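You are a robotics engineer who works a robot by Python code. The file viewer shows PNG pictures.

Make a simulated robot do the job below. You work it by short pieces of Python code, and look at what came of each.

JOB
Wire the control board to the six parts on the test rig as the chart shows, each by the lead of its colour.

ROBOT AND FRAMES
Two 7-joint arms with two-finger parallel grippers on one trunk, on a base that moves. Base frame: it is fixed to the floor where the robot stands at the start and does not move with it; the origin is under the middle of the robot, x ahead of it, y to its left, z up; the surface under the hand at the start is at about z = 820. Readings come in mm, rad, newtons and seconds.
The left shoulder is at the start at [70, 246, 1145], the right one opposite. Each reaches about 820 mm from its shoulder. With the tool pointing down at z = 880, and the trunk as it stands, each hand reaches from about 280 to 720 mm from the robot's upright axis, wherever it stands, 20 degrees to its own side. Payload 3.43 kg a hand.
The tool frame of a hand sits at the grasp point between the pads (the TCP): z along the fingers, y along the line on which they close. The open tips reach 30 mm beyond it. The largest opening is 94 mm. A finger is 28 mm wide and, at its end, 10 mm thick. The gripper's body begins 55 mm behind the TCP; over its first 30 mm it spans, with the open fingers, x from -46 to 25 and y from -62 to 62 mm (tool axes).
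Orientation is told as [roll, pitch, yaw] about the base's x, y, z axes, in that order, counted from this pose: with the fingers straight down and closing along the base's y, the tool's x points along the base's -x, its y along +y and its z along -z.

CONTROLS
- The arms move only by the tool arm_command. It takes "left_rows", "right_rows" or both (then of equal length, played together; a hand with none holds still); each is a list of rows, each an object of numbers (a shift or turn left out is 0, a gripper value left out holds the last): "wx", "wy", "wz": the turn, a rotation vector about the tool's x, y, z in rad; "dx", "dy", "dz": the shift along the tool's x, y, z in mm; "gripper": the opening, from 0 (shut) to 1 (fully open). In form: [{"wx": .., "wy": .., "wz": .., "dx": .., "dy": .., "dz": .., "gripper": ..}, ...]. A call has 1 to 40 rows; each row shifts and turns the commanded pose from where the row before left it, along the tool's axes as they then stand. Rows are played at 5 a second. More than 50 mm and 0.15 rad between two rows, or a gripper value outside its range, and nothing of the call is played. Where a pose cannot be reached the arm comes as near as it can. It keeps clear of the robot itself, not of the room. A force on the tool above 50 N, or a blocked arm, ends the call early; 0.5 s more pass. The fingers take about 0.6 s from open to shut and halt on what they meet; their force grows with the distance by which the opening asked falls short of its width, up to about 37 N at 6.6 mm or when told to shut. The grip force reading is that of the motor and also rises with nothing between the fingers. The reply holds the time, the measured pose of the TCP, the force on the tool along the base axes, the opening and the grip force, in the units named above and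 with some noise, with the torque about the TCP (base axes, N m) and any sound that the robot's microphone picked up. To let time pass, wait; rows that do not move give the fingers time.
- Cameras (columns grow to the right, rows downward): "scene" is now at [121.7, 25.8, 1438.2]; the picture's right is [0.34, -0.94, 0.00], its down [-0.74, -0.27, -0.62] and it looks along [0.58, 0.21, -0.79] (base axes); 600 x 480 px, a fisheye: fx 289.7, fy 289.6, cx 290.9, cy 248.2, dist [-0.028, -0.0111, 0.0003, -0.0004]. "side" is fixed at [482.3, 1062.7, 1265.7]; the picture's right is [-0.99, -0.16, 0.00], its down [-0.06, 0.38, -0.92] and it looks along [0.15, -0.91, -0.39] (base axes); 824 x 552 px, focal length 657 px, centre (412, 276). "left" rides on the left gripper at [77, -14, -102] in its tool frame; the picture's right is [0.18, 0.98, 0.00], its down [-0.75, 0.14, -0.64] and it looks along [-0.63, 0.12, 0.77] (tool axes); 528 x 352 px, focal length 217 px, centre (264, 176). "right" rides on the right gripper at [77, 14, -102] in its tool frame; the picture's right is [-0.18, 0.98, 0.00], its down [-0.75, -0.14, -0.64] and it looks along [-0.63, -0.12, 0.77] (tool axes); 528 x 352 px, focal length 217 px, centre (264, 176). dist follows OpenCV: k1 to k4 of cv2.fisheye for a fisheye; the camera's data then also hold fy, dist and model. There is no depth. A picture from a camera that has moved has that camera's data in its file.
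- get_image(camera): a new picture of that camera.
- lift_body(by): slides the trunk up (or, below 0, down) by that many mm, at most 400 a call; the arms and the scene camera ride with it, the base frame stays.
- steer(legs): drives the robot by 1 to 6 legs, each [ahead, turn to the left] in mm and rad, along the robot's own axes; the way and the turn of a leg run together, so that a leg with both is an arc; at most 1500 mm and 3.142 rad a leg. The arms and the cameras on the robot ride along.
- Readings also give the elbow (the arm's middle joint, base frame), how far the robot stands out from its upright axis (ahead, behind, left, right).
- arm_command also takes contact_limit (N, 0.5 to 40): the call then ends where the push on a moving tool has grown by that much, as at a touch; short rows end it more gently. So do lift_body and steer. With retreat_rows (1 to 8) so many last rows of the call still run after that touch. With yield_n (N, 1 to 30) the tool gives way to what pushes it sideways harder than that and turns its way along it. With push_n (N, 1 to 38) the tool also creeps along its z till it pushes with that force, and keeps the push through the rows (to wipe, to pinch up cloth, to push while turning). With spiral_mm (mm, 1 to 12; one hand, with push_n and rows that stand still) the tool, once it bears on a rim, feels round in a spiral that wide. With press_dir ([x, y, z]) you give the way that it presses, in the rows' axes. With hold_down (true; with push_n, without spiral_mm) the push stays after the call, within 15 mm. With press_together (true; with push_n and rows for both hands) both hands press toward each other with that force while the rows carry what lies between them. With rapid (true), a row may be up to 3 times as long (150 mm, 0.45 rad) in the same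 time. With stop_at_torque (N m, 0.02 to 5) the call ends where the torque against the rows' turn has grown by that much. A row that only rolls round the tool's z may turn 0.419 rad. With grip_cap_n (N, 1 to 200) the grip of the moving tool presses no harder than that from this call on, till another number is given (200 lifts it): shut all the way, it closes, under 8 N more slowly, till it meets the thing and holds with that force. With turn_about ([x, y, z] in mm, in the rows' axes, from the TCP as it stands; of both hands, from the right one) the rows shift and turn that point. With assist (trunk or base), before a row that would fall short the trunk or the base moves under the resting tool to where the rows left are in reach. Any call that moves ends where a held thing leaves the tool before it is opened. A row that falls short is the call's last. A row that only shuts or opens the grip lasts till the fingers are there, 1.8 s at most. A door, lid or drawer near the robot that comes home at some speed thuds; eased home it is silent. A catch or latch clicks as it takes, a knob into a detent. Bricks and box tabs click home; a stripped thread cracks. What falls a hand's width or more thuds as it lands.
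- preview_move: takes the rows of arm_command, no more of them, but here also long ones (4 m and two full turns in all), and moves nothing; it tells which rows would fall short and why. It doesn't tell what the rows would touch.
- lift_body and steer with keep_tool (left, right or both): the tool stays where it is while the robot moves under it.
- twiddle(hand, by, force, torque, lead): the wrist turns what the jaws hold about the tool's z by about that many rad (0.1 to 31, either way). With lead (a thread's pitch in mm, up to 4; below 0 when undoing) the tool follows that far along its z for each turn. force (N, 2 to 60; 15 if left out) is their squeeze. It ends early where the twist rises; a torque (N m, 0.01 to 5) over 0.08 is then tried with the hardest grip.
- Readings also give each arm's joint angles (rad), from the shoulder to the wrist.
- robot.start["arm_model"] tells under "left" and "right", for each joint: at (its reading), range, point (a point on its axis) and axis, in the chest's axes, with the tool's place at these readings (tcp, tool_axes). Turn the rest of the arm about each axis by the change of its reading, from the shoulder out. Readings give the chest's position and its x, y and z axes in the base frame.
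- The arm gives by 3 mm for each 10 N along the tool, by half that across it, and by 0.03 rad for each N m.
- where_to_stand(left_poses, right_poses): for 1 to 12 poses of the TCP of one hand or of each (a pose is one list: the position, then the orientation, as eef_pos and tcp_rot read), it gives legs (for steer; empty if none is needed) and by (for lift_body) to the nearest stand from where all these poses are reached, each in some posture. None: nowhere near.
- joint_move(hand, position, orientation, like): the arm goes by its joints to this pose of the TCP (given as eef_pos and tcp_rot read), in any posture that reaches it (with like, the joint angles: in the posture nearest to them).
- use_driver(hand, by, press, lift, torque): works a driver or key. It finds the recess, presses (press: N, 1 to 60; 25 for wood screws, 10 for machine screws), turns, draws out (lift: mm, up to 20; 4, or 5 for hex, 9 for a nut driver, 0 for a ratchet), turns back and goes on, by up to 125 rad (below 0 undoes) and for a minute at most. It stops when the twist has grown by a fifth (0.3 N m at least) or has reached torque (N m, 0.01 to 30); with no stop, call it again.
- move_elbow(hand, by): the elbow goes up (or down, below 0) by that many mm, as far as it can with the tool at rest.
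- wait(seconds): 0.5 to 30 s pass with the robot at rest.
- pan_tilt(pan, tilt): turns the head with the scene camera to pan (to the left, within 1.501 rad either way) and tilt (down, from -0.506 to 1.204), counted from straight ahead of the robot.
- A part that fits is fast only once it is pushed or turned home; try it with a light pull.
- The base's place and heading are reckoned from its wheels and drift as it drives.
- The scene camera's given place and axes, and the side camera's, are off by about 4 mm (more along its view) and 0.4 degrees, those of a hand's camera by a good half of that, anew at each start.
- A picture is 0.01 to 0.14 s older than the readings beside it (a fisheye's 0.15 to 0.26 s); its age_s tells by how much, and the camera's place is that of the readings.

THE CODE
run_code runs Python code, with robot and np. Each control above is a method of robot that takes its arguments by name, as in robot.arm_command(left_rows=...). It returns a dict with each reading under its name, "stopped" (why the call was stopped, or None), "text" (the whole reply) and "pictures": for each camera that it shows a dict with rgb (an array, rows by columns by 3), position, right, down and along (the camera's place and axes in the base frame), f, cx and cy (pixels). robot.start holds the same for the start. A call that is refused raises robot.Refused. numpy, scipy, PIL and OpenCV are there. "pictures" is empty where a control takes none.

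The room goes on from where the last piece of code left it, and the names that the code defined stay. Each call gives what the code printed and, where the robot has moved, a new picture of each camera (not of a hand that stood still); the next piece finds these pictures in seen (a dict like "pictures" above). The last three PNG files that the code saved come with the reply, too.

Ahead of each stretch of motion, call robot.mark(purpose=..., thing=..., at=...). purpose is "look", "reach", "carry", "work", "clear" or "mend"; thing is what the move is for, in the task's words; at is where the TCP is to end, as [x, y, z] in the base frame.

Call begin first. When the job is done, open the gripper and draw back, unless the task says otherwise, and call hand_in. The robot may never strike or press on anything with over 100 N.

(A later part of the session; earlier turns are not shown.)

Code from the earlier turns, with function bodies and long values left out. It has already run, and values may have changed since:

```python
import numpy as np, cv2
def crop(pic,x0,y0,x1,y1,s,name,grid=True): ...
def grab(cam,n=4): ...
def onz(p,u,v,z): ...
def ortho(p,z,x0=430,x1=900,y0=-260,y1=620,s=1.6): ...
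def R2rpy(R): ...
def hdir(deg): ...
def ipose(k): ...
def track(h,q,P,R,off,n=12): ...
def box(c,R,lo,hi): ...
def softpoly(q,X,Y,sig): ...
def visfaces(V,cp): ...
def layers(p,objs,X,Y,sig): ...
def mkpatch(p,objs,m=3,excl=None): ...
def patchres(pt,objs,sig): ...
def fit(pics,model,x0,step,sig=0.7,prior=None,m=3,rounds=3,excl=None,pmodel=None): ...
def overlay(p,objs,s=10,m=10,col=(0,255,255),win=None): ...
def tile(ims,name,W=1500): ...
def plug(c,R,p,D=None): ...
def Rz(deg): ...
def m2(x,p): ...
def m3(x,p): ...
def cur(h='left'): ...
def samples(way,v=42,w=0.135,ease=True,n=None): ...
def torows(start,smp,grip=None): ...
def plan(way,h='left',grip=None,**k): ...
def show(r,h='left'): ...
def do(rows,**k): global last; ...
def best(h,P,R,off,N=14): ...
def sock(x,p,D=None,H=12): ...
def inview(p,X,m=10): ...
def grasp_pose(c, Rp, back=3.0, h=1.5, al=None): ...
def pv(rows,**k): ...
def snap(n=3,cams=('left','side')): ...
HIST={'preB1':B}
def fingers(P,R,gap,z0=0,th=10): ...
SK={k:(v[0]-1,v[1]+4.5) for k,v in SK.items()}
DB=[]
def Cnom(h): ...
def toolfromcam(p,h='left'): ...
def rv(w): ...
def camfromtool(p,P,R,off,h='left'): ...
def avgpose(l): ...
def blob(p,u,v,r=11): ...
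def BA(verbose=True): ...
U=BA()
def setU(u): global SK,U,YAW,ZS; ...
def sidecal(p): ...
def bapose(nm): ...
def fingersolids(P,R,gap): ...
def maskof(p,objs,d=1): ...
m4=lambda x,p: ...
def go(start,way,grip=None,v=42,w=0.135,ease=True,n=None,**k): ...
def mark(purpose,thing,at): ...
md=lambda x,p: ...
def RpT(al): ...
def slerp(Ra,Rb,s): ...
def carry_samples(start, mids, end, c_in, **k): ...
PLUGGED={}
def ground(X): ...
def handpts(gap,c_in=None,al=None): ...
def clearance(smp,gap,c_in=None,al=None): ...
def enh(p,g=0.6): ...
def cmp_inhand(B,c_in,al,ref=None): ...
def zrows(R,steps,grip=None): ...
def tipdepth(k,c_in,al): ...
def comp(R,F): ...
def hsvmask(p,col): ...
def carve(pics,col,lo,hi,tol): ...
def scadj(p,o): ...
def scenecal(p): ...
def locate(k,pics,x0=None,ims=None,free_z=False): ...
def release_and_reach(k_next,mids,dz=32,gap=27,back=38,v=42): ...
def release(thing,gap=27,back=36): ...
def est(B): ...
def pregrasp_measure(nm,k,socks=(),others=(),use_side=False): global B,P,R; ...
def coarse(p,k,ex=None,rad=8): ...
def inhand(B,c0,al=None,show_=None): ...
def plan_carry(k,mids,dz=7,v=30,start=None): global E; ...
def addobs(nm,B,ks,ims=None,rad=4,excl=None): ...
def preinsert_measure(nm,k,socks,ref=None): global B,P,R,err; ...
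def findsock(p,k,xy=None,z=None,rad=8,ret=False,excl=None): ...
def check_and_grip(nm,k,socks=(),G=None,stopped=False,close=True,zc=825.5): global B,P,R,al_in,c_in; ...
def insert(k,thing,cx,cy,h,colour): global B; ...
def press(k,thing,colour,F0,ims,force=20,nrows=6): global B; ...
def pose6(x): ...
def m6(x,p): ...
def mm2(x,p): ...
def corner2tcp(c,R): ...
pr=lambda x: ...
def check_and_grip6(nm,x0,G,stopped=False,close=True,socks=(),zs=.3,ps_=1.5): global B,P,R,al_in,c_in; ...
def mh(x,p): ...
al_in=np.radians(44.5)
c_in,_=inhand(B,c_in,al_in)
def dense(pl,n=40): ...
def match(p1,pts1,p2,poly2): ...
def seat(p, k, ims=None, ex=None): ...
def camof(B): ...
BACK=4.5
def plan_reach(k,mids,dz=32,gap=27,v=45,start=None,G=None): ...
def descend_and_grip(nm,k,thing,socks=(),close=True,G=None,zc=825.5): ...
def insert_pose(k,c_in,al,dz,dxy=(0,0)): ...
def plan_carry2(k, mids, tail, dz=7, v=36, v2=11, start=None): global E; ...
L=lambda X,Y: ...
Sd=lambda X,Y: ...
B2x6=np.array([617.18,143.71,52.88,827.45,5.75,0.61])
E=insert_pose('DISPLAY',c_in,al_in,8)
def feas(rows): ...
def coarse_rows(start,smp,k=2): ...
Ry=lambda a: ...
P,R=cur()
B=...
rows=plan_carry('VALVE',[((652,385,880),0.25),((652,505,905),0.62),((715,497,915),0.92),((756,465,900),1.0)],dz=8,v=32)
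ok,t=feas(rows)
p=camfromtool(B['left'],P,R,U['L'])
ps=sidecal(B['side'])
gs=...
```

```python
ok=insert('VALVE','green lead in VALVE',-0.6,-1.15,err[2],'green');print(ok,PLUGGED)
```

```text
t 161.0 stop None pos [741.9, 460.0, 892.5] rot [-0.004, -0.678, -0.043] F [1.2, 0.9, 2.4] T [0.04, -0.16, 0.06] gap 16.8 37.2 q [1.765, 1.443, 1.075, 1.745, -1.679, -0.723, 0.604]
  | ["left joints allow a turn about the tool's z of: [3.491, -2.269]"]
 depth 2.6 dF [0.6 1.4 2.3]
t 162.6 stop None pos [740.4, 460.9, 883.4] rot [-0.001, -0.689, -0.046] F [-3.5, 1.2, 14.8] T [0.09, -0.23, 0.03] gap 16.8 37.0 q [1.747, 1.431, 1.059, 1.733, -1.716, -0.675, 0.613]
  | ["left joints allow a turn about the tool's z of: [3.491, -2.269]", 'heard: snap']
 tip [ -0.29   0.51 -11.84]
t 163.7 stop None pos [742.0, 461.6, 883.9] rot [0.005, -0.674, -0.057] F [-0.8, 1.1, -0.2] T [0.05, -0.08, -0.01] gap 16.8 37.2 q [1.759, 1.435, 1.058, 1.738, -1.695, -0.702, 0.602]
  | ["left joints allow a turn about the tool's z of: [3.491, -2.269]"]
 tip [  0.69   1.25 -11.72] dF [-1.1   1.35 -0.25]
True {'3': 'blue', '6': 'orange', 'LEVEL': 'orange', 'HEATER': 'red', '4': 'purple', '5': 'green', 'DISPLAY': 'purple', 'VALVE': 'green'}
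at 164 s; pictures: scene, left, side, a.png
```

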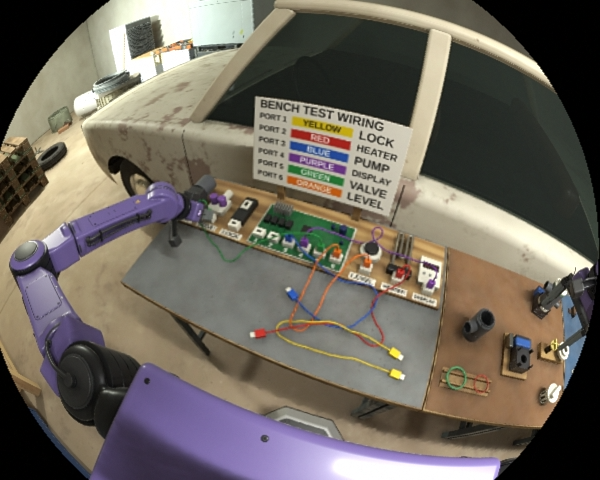

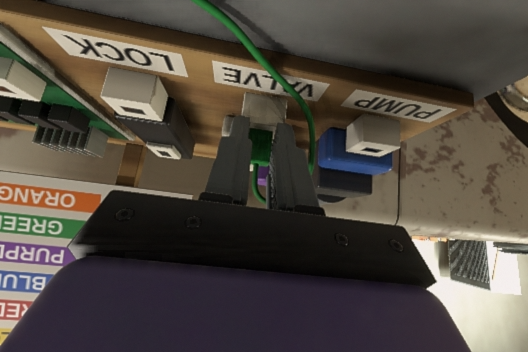

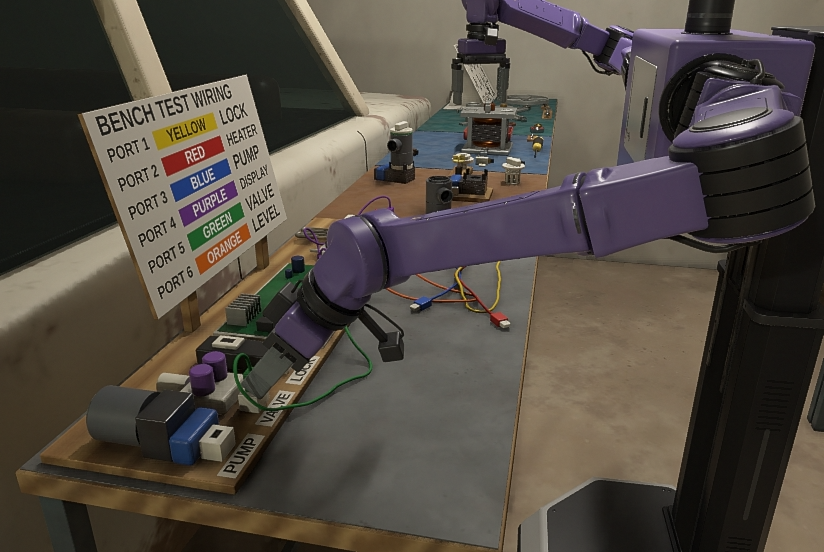

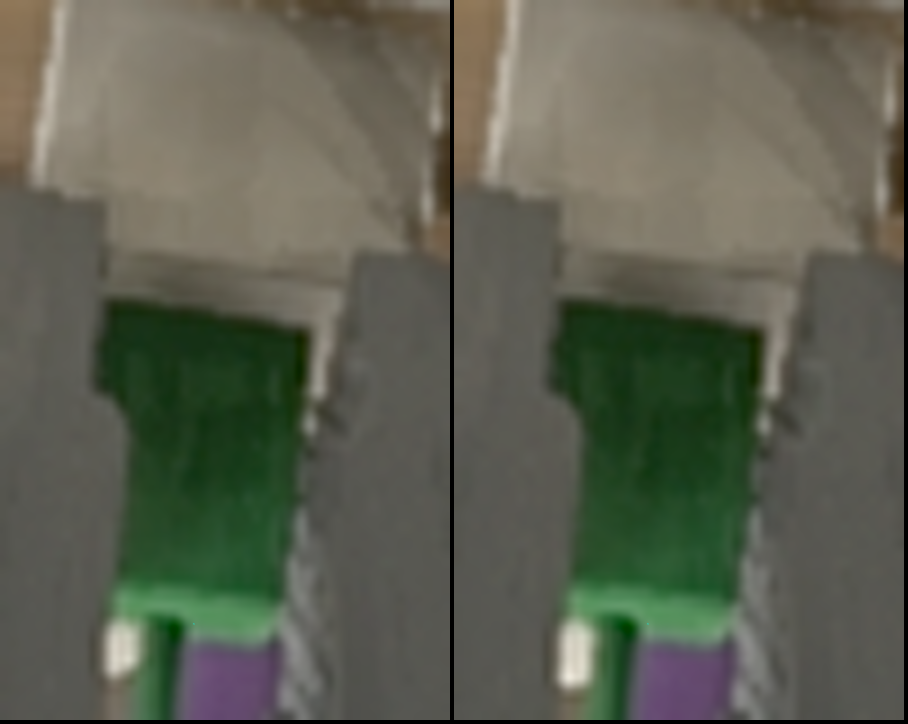

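```python
P,R=cur();mark('work','green lead in VALVE, light pull',P+[0,0,1])
r=do(zrows(R,[[-.1,0.1,.8],[-.1,0.1,.7],[0,0,0],[0,0,0]]),contact_limit=5);print(tipdepth('VALVE',c_in,al_in))
B=snap();tile(cmp_inhand(B,c_in,al_in)[1:],'a.png')
```

```text
t 164.7 stop None pos [742.1, 461.6, 884.0] rot [0.002, -0.67, -0.056] F [-0.2, -0.5, -1.7] T [0.0, -0.01, -0.03] gap 16.8 36.9 q [1.761, 1.433, 1.058, 1.737, -1.688, -0.707, 0.599]
  | ["left joints allow a turn about the tool's z of: [3.491, -2.269]"]
[  0.61   1.14 -11.72]
at 165 s; pictures: scene, side, a.png
```

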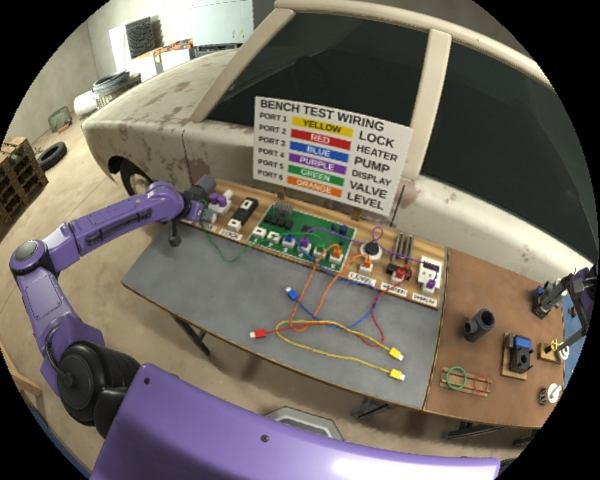

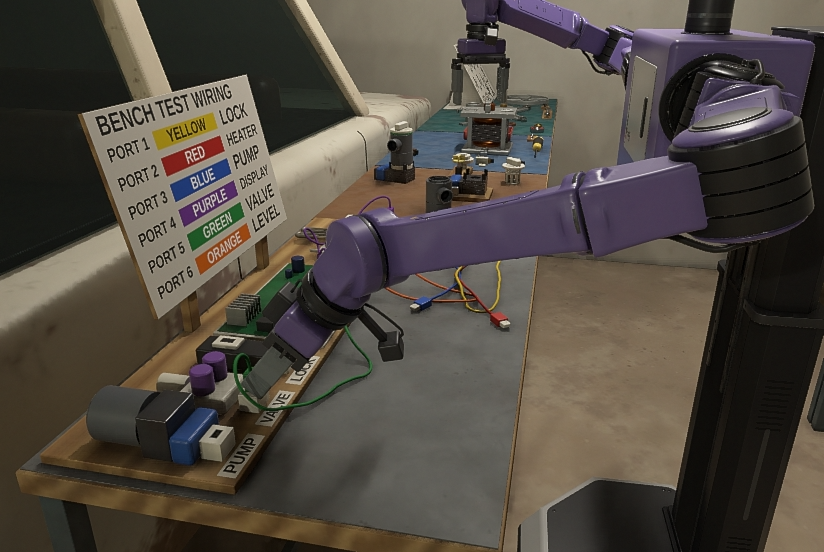

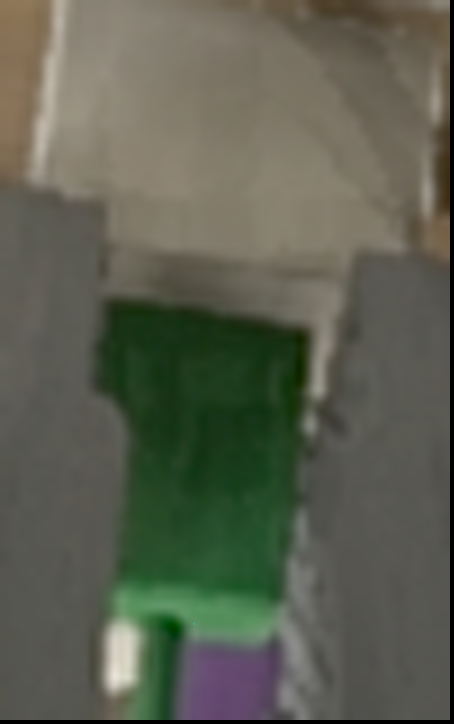

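```python
r=release('green lead in VALVE')
B=snap();HIST['relV']=B
p=camfromtool(B['left'],*est(B),U['L']);ims=[]
seat(p,'VALVE',ims)
pc=scenecal(grab('scene',9))
ims.append(ortho(enh(pc),823,450,800,-230,480,s=2.2))
tile(ims,'a.png',2000)
```

```text
t 166.4 stop None pos [720.3, 461.7, 917.4] rot [0.002, -0.673, -0.052] F [0.4, 0.0, 0.0] T [-0.04, 0.01, 0.01] gap 26.7 0.1 q [1.831, 1.545, 1.093, 1.847, -1.644, -0.834, 0.595]
  | ["left joints allow a turn about the tool's z of: [3.491, -2.269]"]
 seat VALVE gap 2.76 off [-2.81  0.18  0.15] 12.0
at 166 s; pictures: scene, left, side, a.png
```

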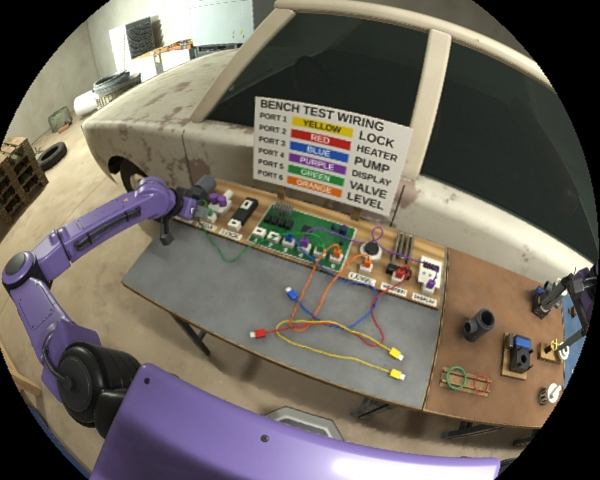

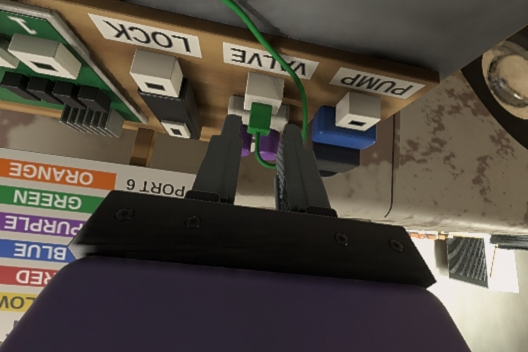

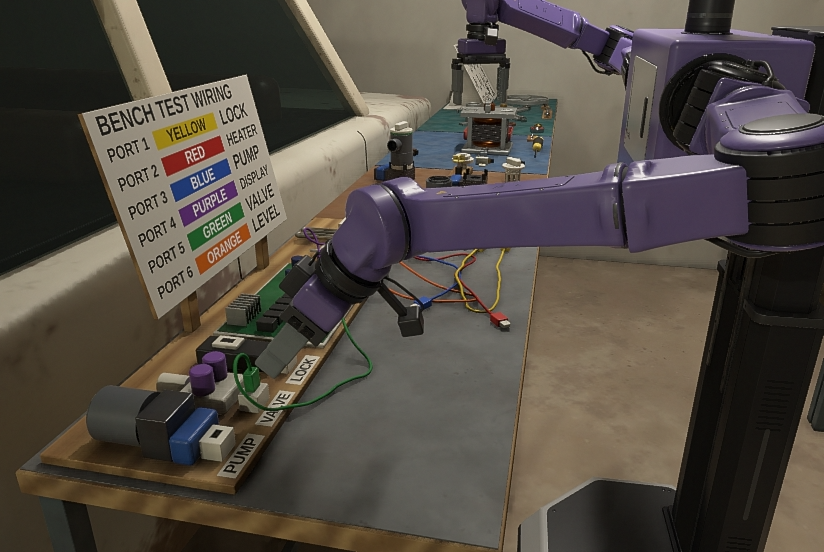

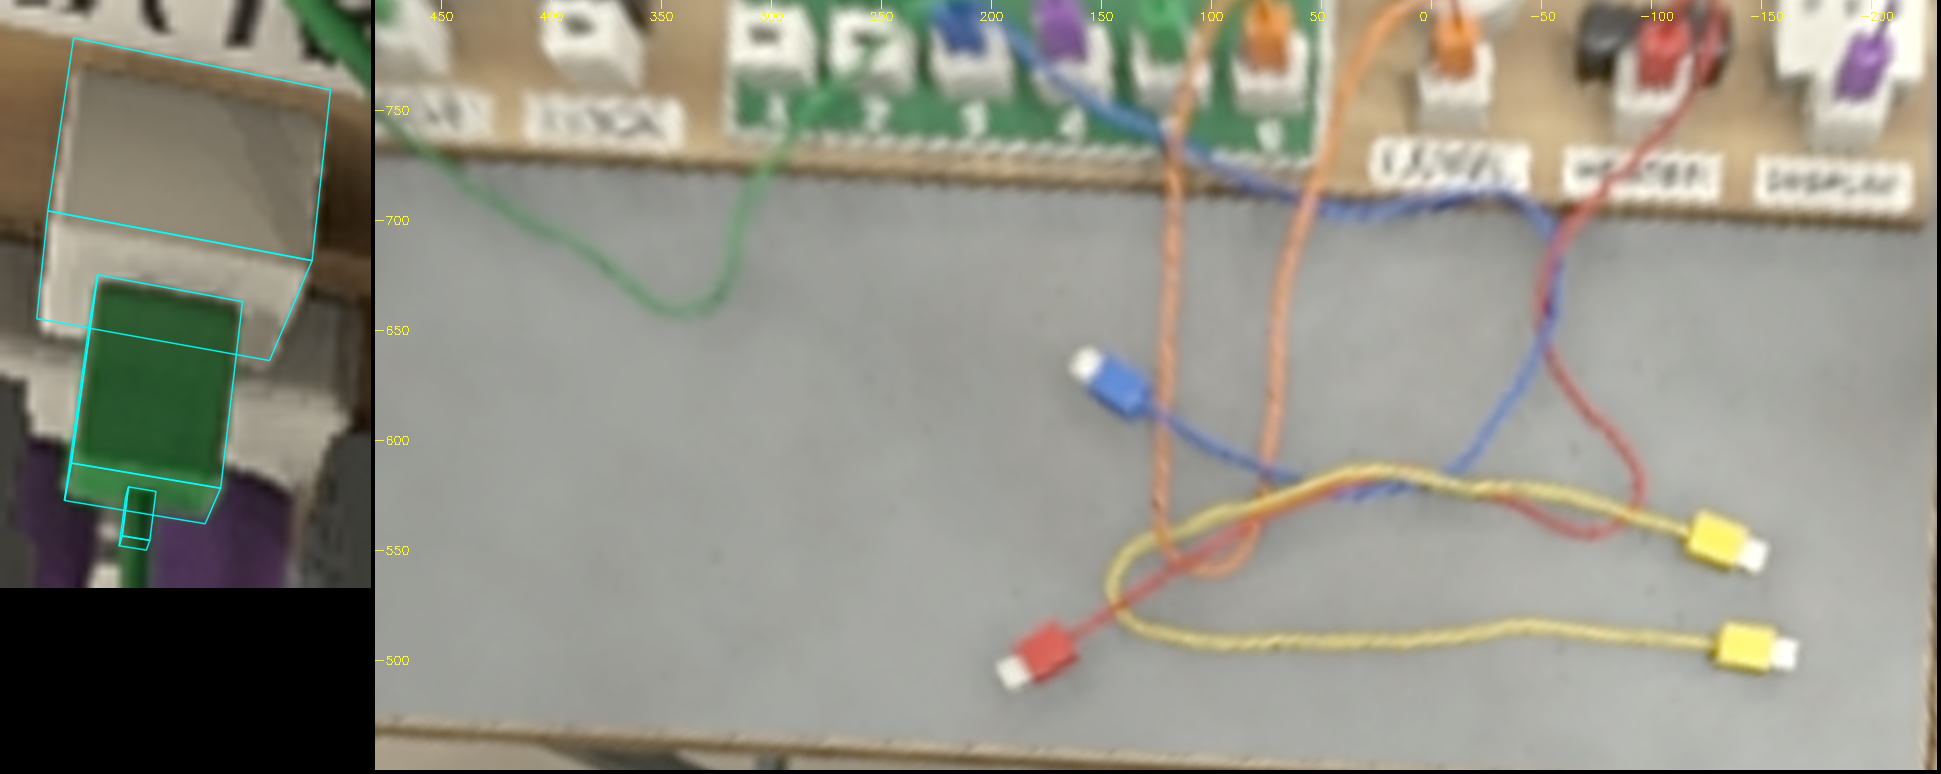

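```python
s=grab('side',9);ps=sidecal(s);ims=[]
seat(ps,'VALVE',ims)
ims.append(cv2.resize(enh(s)['rgb'][345:420,225:290],None,fx=12,fy=12,interpolation=cv2.INTER_CUBIC))
ims.append(cv2.resize(enh(B['left'])['rgb'][65:150,230:300],None,fx=10,fy=10,interpolation=cv2.INTER_CUBIC))
tile(ims,'a.png',1900)
```

```text
seat VALVE gap -0.14 off [ 0.61 -0.71 -0.38] 13.7
at 166 s; pictures: a.png
```

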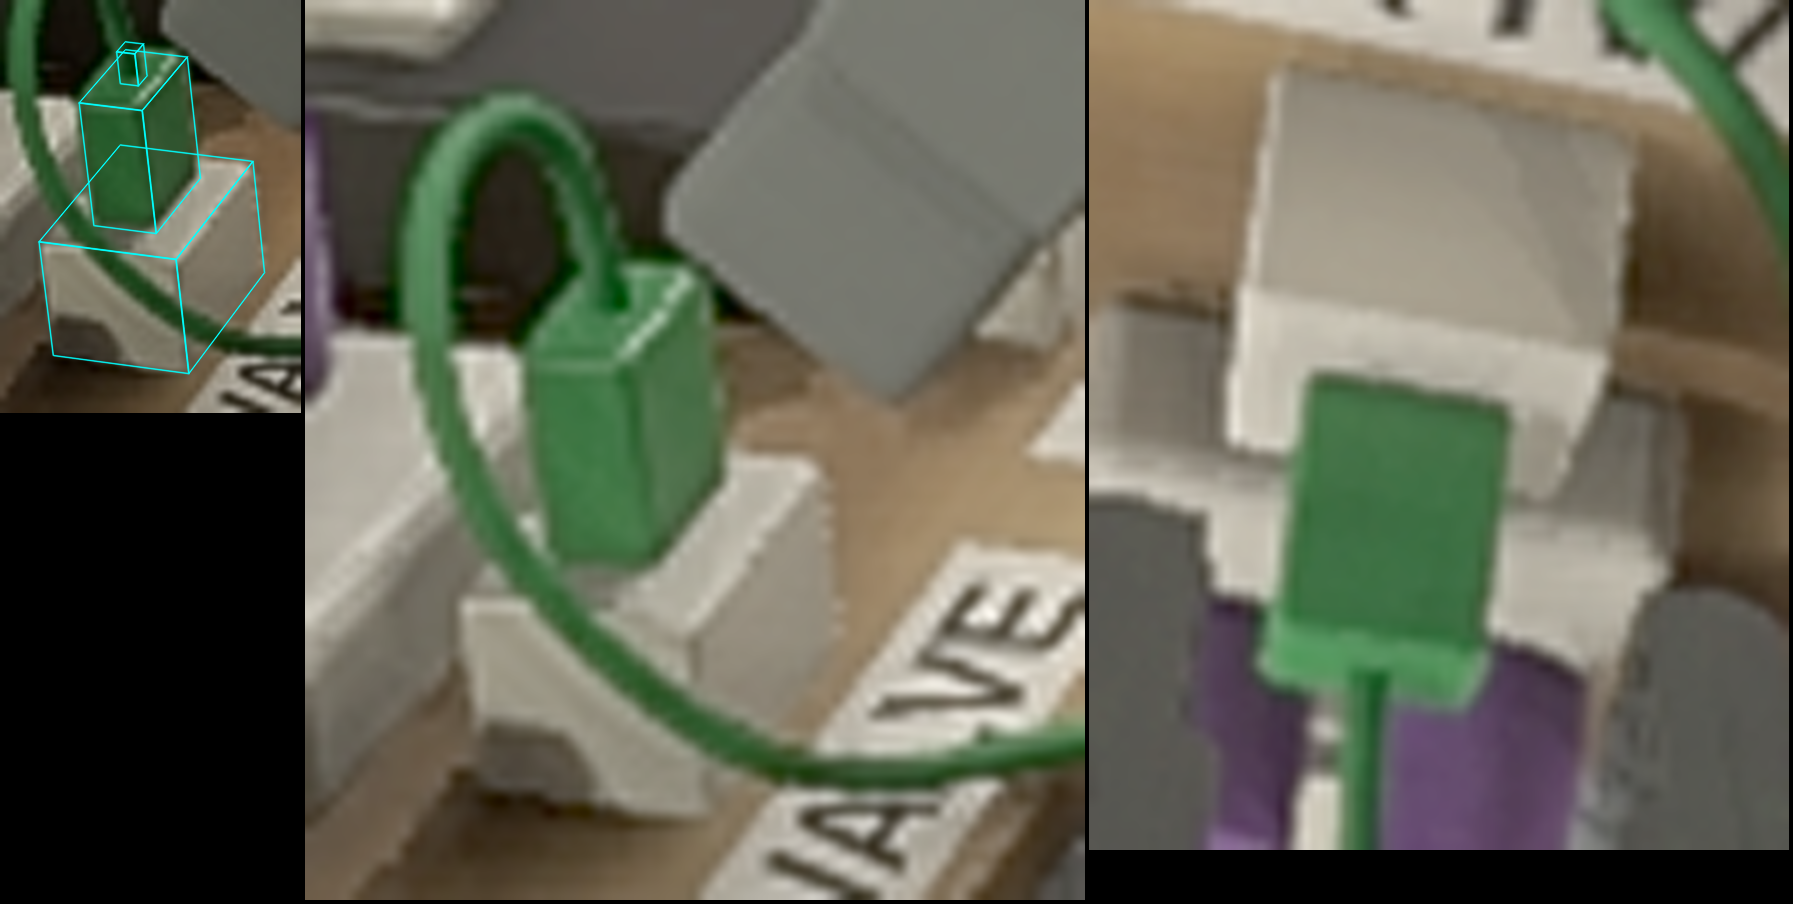

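```python
pc=scenecal(grab('scene',9));ps=sidecal(grab('side',5))
G=grasp_pose(*pose6(B2x6),back=BACK,h=1.9);print(G[0],R2rpy(G[1]),(G[0]+G[1]@[-14,0,30]))
rows,pre=plan_reach('B2',[((695,440,955),0.06),((650,280,960),0.5),((612,160,930),0.9)],dz=32,G=G)
ok,t=feas(rows+torows(pre,[G]));print(len(rows),t)
```

```text
[607.9  130.99 855.58] [-0.01  0.77 -2.23] [614.23 139.88 824.32]
  fing [61, 95, 96, 95, 95, 95, 96, 96, 97, 98, 96, 94, 91, 87, 83, 78, 72, 61, 41, 32]
  body [132, 155, 155, 154, 154, 154, 155, 156, 158, 157, 152, 146, 141, 134, 128, 121, 113, 100, 80, 70]
  cam [110, 137, 144, 151, 159, 168, 176, 186, 195, 203, 208, 212, 215, 216, 216, 214, 211, 200, 181, 171]
20 every row is in reach
at 166 s; pictures: scene, side
```

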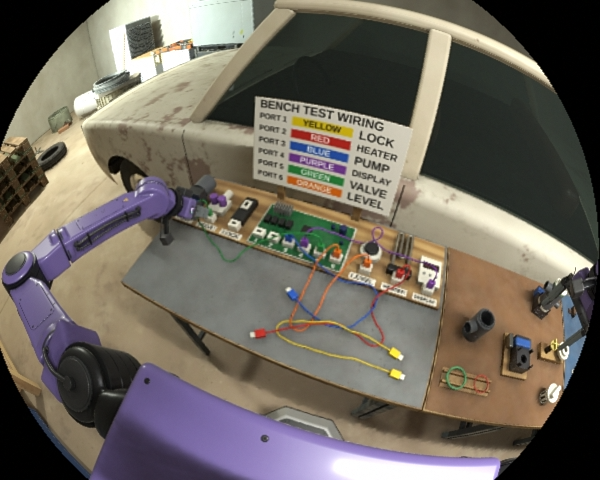

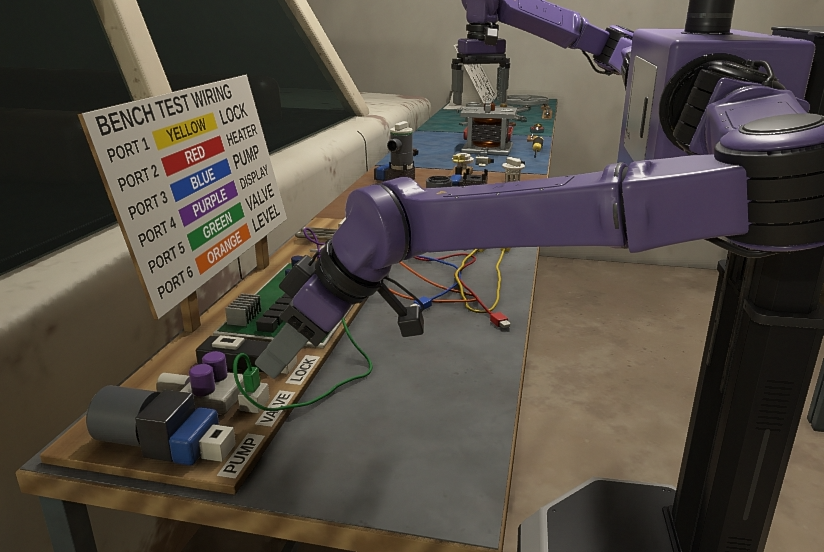

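```python
ps=sidecal(HIST['relD']['side']);ph=camfromtool(HIST['preG1']['left'],*bapose('preG1'),U['L'])
crop(enh(ps),340,220,490,320,9,'a.png');crop(enh(pc),280,235,400,345,10,'b.png')
```

```text
at 166 s; pictures: a.png, b.png
```

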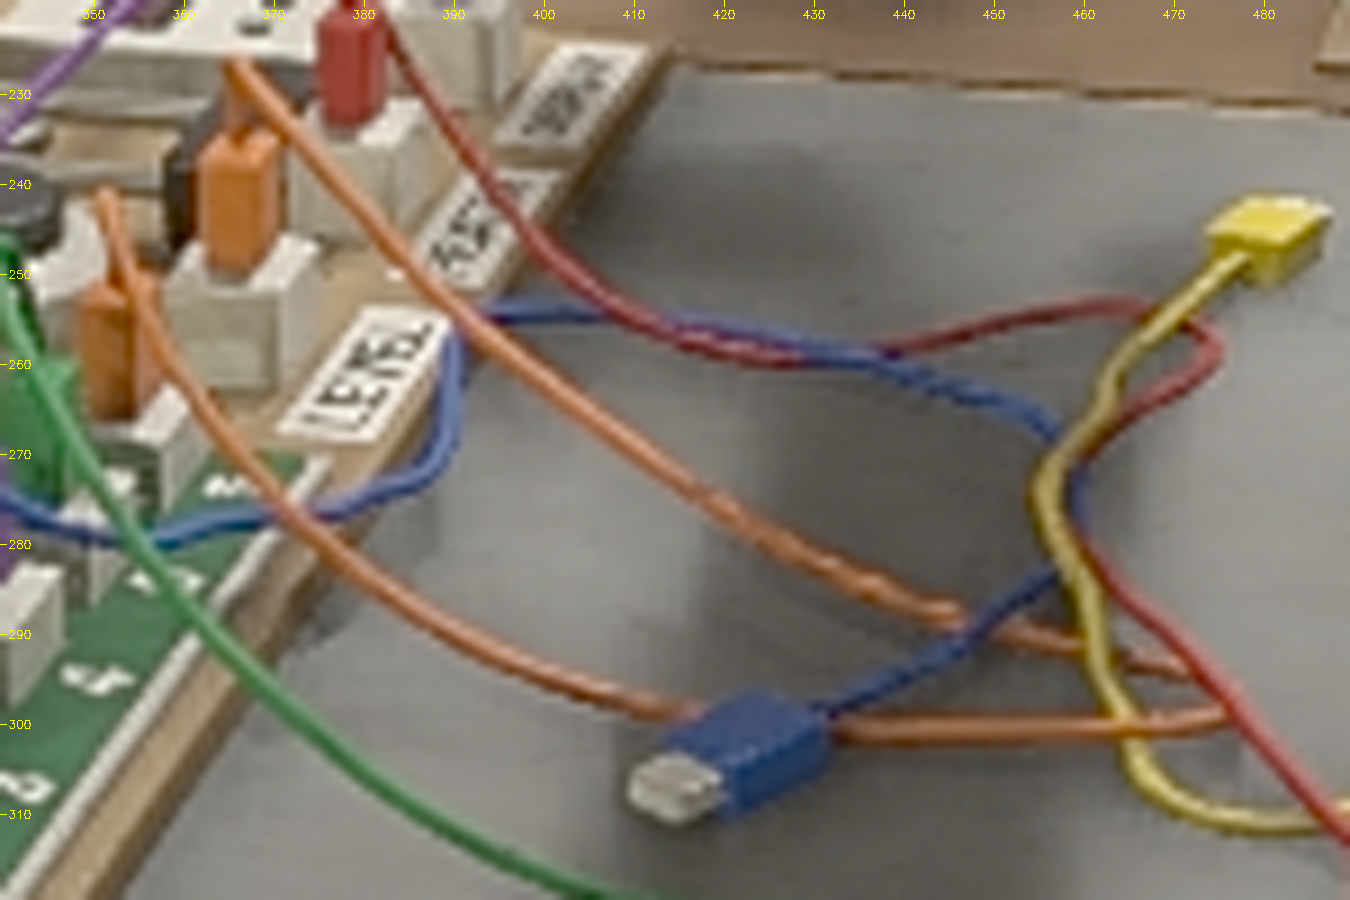

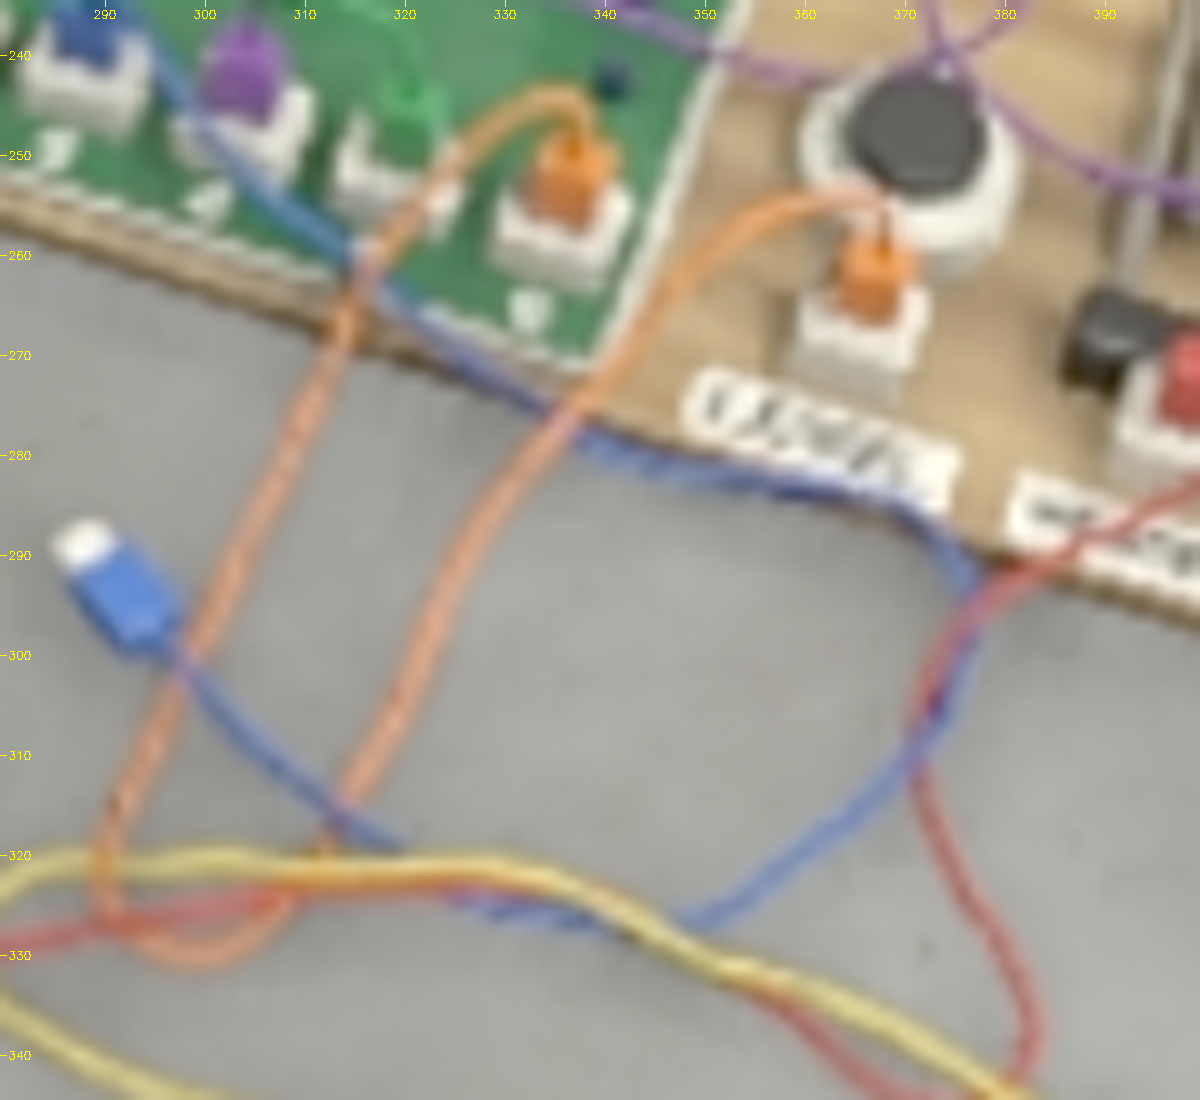

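```python
Sp=lambda L:[(340+X/9-.5,220+Y/9-.5) for X,Y in L];Cp=lambda L:[(280+X/10,235+Y/10) for X,Y in L]
o1s=Sp([(135,300),(185,385),(260,480),(330,545),(410,610),(500,660),(600,695),(680,712),(860,733),(1000,729),(1150,722)])
o1c=Cp([(560,95),(500,125),(450,175),(400,230),(360,280),(320,380),(280,480),(240,560),(200,640),(160,730),(120,820),(103,880),(115,925)])
print('O1');O1p=match(ps,o1s,pc,o1c)
o2s=Sp([(300,140),(370,220),(440,295),(520,360),(600,420),(700,490),(800,555),(900,600),(1030,637),(1160,667)])
o2c=Cp([(870,205),(800,205),(730,235),(670,295),(620,360),(565,420),(500,500),(450,590),(420,670),(385,745),(345,810),(315,870),(285,910)])
print('O2');O2p=match(ps,o2s,pc,o2c)
```

```text
O1
(354.5, 252.83333333333334) [736.06  91.73 883.61] tool [ -11.65 -369.65    7.83] res 0.0
(360.05555555555554, 262.27777777777777) [724.94 100.76 871.21] tool [   5.16 -361.28   10.31] res 0.0
(368.3888888888889, 272.8333333333333) [709.28 110.25 857.53] tool [  26.34 -352.71   10.94] res 0.0
(376.1666666666667, 280.05555555555554) [696.24 112.43 846.64] tool [  43.41 -351.27   11.26] res 0.0
(385.05555555555554, 287.27777777777777) [681.37 114.25 835.66] tool [  61.94 -350.3    10.51] res 0.0
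(395.05555555555554, 292.8333333333333) [664.71 115.58 827.56] tool [  80.06 -349.89    6.41] res 0.0
(406.1666666666667, 296.72222222222223) [646.09 117.87 823.04] tool [  97.49 -348.63   -1.73] res 0.0
(415.05555555555554, 298.6111111111111) [631.24 119.28 821.37] tool [ 110.19 -348.03   -9.73] res 0.0
(435.05555555555554, 300.94444444444446) [598.64 120.87 820.45] tool [ 136.26 -348.2   -29.38] res 0.2
(450.6111111111111, 300.5) [573.49 121.05 823.11] tool [ 154.23 -349.37  -47.14] res 0.0
(467.27777777777777, 299.72222222222223) [547.37 116.84 824.5 ] tool [ 173.55 -354.97  -64.38] res 0.0
O2
(372.8333333333333, 235.05555555555554) [719.18  28.81 893.45] tool [  -7.42 -433.35   -8.46] res 0.0
(380.6111111111111, 243.94444444444446) [703.6   38.77 881.66] tool [  12.53 -424.29   -9.27] res 0.0
(388.3888888888889, 252.27777777777777) [688.77  46.82 870.48] tool [  31.43 -417.09  -10.02] res 0.0
(397.27777777777777, 259.5) [672.02  55.32 861.72] tool [  50.35 -409.55  -13.87] res 0.2
(406.1666666666667, 266.1666666666667) [655.57  61.91 853.18] tool [  68.8  -403.88  -17.66] res 0.0
(417.27777777777777, 273.94444444444446) [636.15  66.03 842.1 ] tool [  91.05 -400.86  -21.23] res 0.1
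(428.3888888888889, 281.1666666666667) [616.98  67.77 830.93] tool [ 113.05 -400.2   -24.51] res 0.0
(439.5, 286.1666666666667) [597.64  71.   824.48] tool [ 132.31 -398.04  -31.63] res 0.0
(453.94444444444446, 290.27777777777777) [573.09  74.9  820.52] tool [ 154.1  -395.48  -43.96] res 0.0
(468.3888888888889, 293.6111111111111) [553.75  78.68 820.2 ] tool [ 169.55 -392.74  -55.88] res 7.8
at 166 s; pictures: none, as the robot has not moved
```

```python
mark('reach','blue lead, plug for PUMP',pre[0]);r=do(rows)
B=snap();HIST['preB2']=B;ims=[]
addobs('preB2',B,('1','2'),ims);setU(BA(False));P,R=bapose('preB2') if 'preB2' in [d[0] for d in DB] else est(B)
p=camfromtool(B['left'],P,R,U['L']);ex=maskof(p,fingersolids(P,R,B['gap'])[::2]+fingersolids(P,R,B['gap'])[4:]+[box(P,R,[0,-40,-60],[16.5,-B['gap']/2+1.8,3])],0)
p0=camfromtool(HIST['preG1']['left'],*bapose('preG1'),U['L'])
x,sd,e=fit([p,p0],m6,B2x6,[1,1,3,1,3,3],0.6,excl=[ex,None],prior=lambda x:np.r_[(x[3]-827.4)/2,(x[4]-6)/10,x[5]/10]);print(x,sd,e)
ims+=[overlay(p,m6(x,p),10,22),overlay(p0,m6(x,p0),8,10)];tile(ims,'a.png',1700);B2n=x
```

```text
t 170.9 stop None pos [606.8, 132.5, 888.8] rot [-0.014, 0.768, -2.228] F [0.3, -0.3, -0.3] T [0.03, 0.03, 0.01] gap 26.7 0.0 q [1.778, 0.33, 1.026, 2.039, -1.227, -2.159, 0.258]
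  | ["left joints allow a turn about the tool's z of: [3.491, -2.967]"]
 skip 1
 skip 2
[616.48 143.76  54.46 826.17   2.42   1.52] [0.04 0.05 0.13 0.06 0.18 0.29] 8.67472145814155
at 171 s; pictures: scene, left, side, a.png
```

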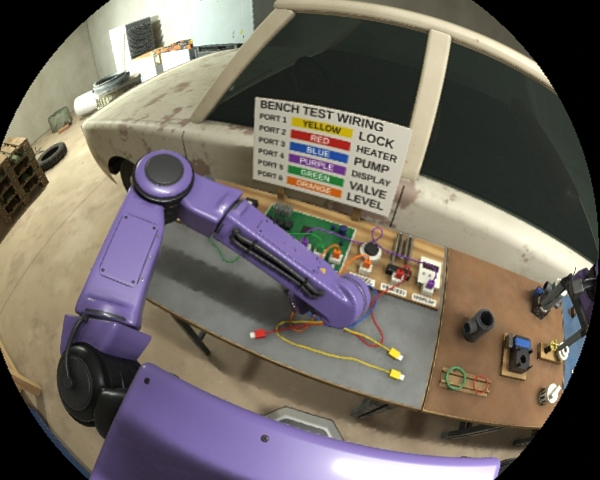

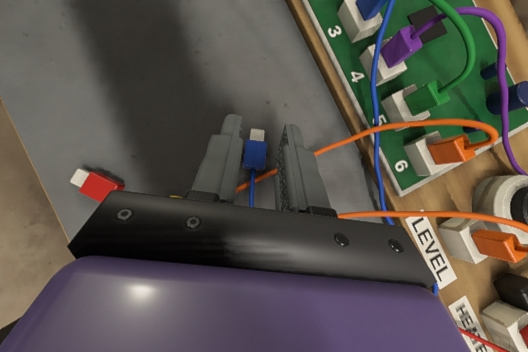

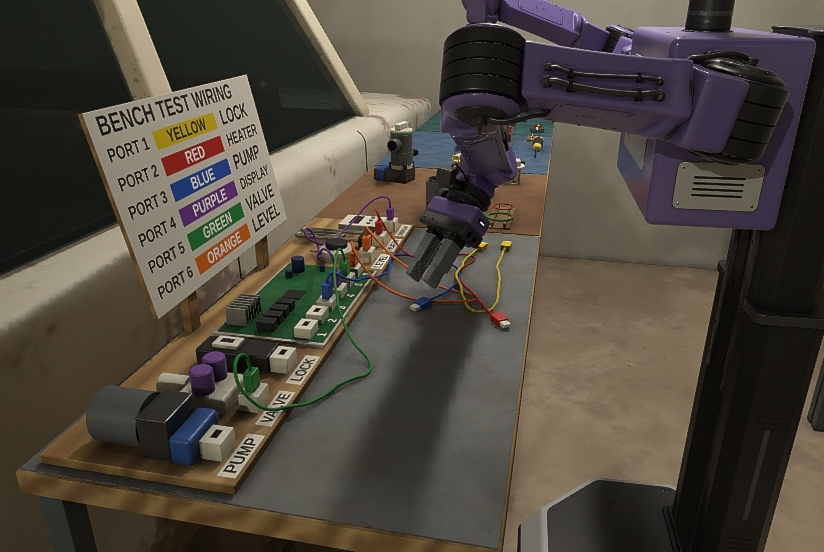

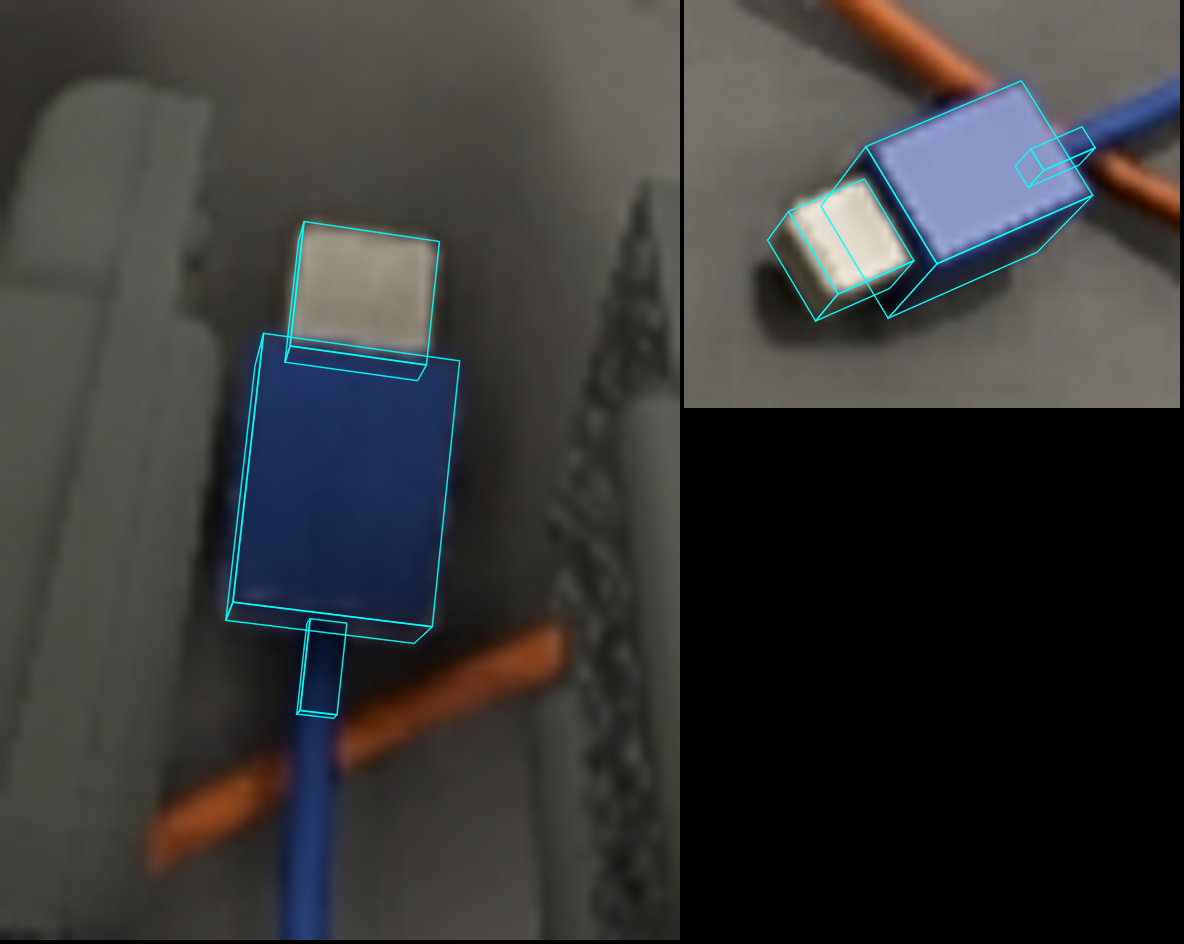

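```python
def x5to6(x): return [x[0],x[1],x[2],825.5+11.65*abs(np.sin(np.radians(x[3])))+8.5*abs(np.sin(np.radians(x[4]))),x[3],x[4]]
m5=lambda x,q:m6(x5to6(x),q);ims=[]
for nm in ['preG2b','gG2','preG1','gG1']:
    q=camfromtool(HIST[nm]['left'],*bapose(nm),U['L'])
    try:
        x,sd,e=fit([q],m5,[616.5,143.8,54,3,.5],[1,1,3,3,3],0.6);print(nm,x,round(e,1));ims.append(overlay(q,m5(x,q),8,8))
    except Exception as ee:print(nm,ee)
x,sd,e=fit([p],m5,[616.5,143.8,54,3,.5],[1,1,3,3,3],0.6,excl=[ex]);print('now',x,round(e,1))
ps=sidecal(B['side']);x,sd,e=fit([ps],m5,[616.5,143.8,54,3,.5],[1,1,3,3,3],0.6);print('side',x,round(e,1));ims.append(overlay(ps,m5(x,ps),14,6))
tile(ims,'a.png',1700)
c=np.array([616.5,143.8,826]);a=hdir(54.4);n=hdir(144.4)
for uv in [(275,171),(237,192),(318,153)]:
    X=onz(p,uv[0]+.5,uv[1]+.5,822.5);print(uv,X,'along',round((X-c)@a,1),'lat',round((X-c)@n,1))
```

```text
preG2b [616.99 142.97  52.69   6.09   0.79] 10.4
gG2 [617.29 143.13  52.94   5.76   0.6 ] 10.0
preG1 [616.52 143.77  54.32   2.35   1.37] 10.4
gG1 [616.33 143.29  54.45   2.99   0.91] 10.7
now [616.26 143.77  54.68   3.88   2.96] 6.7
side [615.02 145.08  53.59   2.49  -3.51] 7.9
(275, 171) [625.99 122.59 822.5 ] along -11.7 lat -20.1
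(237, 192) [587.39 122.8  822.5 ] along -34.0 lat 11.4
(318, 153) [669.54 117.7  822.5 ] along 9.7 lat -58.3
at 171 s; pictures: a.png
```

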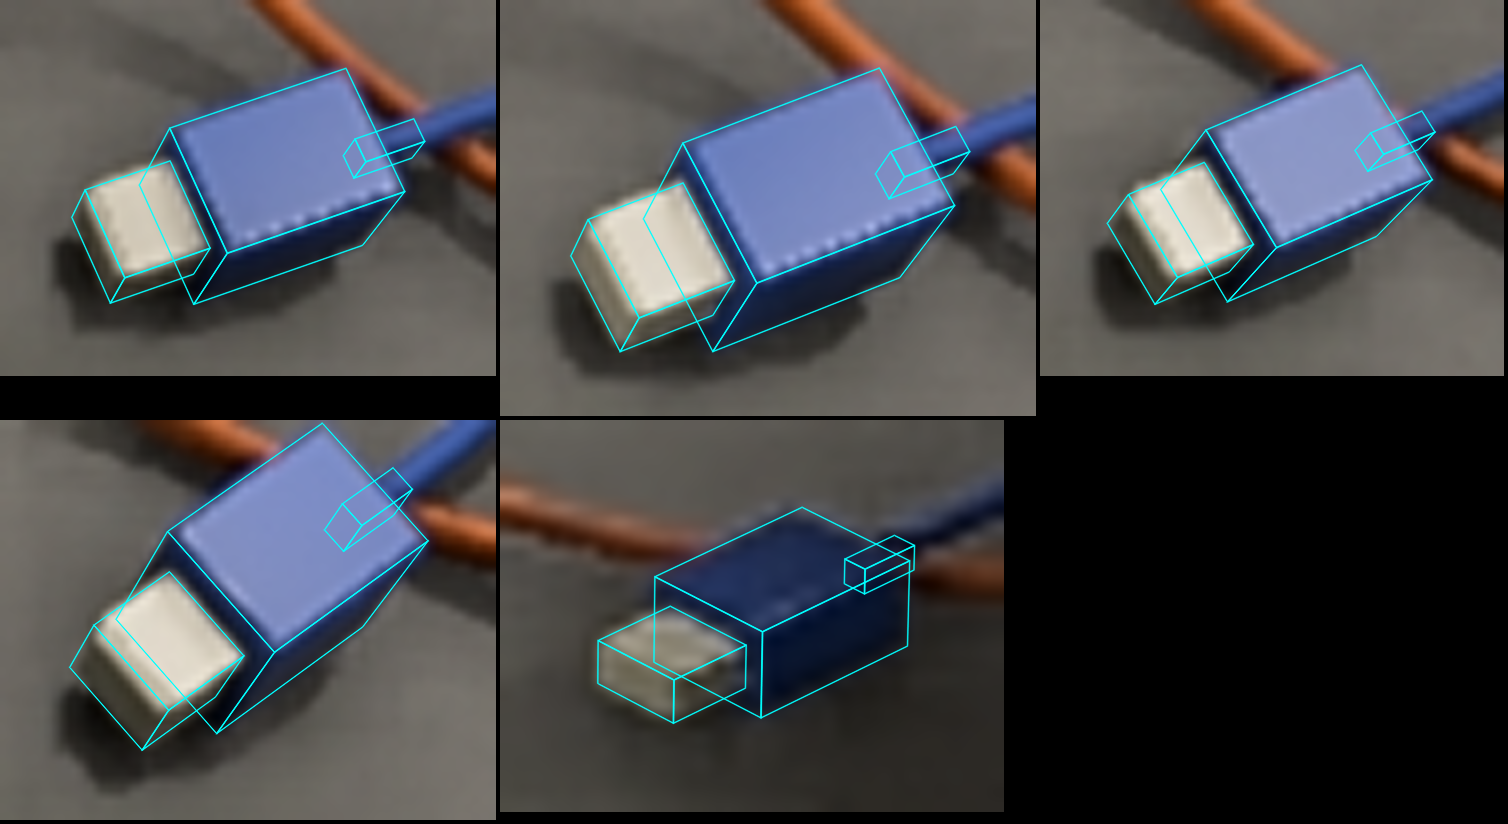

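```python
x0=np.array([616.4,143.75,54.5,826.1,2.6,0.6])
G=grasp_pose(*pose6(x0),back=BACK,h=1.2);print((G[0]+G[1]@[-14,0,30]))
mark('reach','blue lead, plug for PUMP',G[0])
r=go((P,R),[(G[0]+[0,0,15],G[1]),G],v=12,contact_limit=5)
check_and_grip6('B2',x0,G,bool(r['stopped']),True,socks=(),zs=.2,ps_=.5)
```

```text
[613.64 139.96 822.01]
t 172.9 stop None pos [607.2, 129.2, 852.7] rot [-0.019, 0.834, -2.207] F [-0.2, -0.7, -0.2] T [0.01, -0.03, -0.01] gap 26.7 0.1 q [1.723, 0.234, 0.955, 1.96, -1.257, -2.164, 0.339]
  | ["left joints allow a turn about the tool's z of: [3.491, -2.793]"]
 P [606.58 128.93 852.44] plug [616.44 143.71  55.03 826.18   2.92   1.61] in tool [-7.53 -0.31 30.79] alpha 39.26613401909642 corner z 821.9206705948822
t 173.4 stop None pos [607.3, 129.0, 852.5] rot [-0.019, 0.834, -2.207] F [-0.5, -0.1, 0.3] T [-0.01, -0.01, -0.04] gap 17.0 37.2 q [1.723, 0.232, 0.955, 1.958, -1.257, -2.164, 0.339]
  | ["left joints allow a turn about the tool's z of: [3.491, -2.793]"]
 inhand d [0.97] 10.3 c [-6.92  0.   31.55]
at 173 s; pictures: scene, left, side, a.png
```

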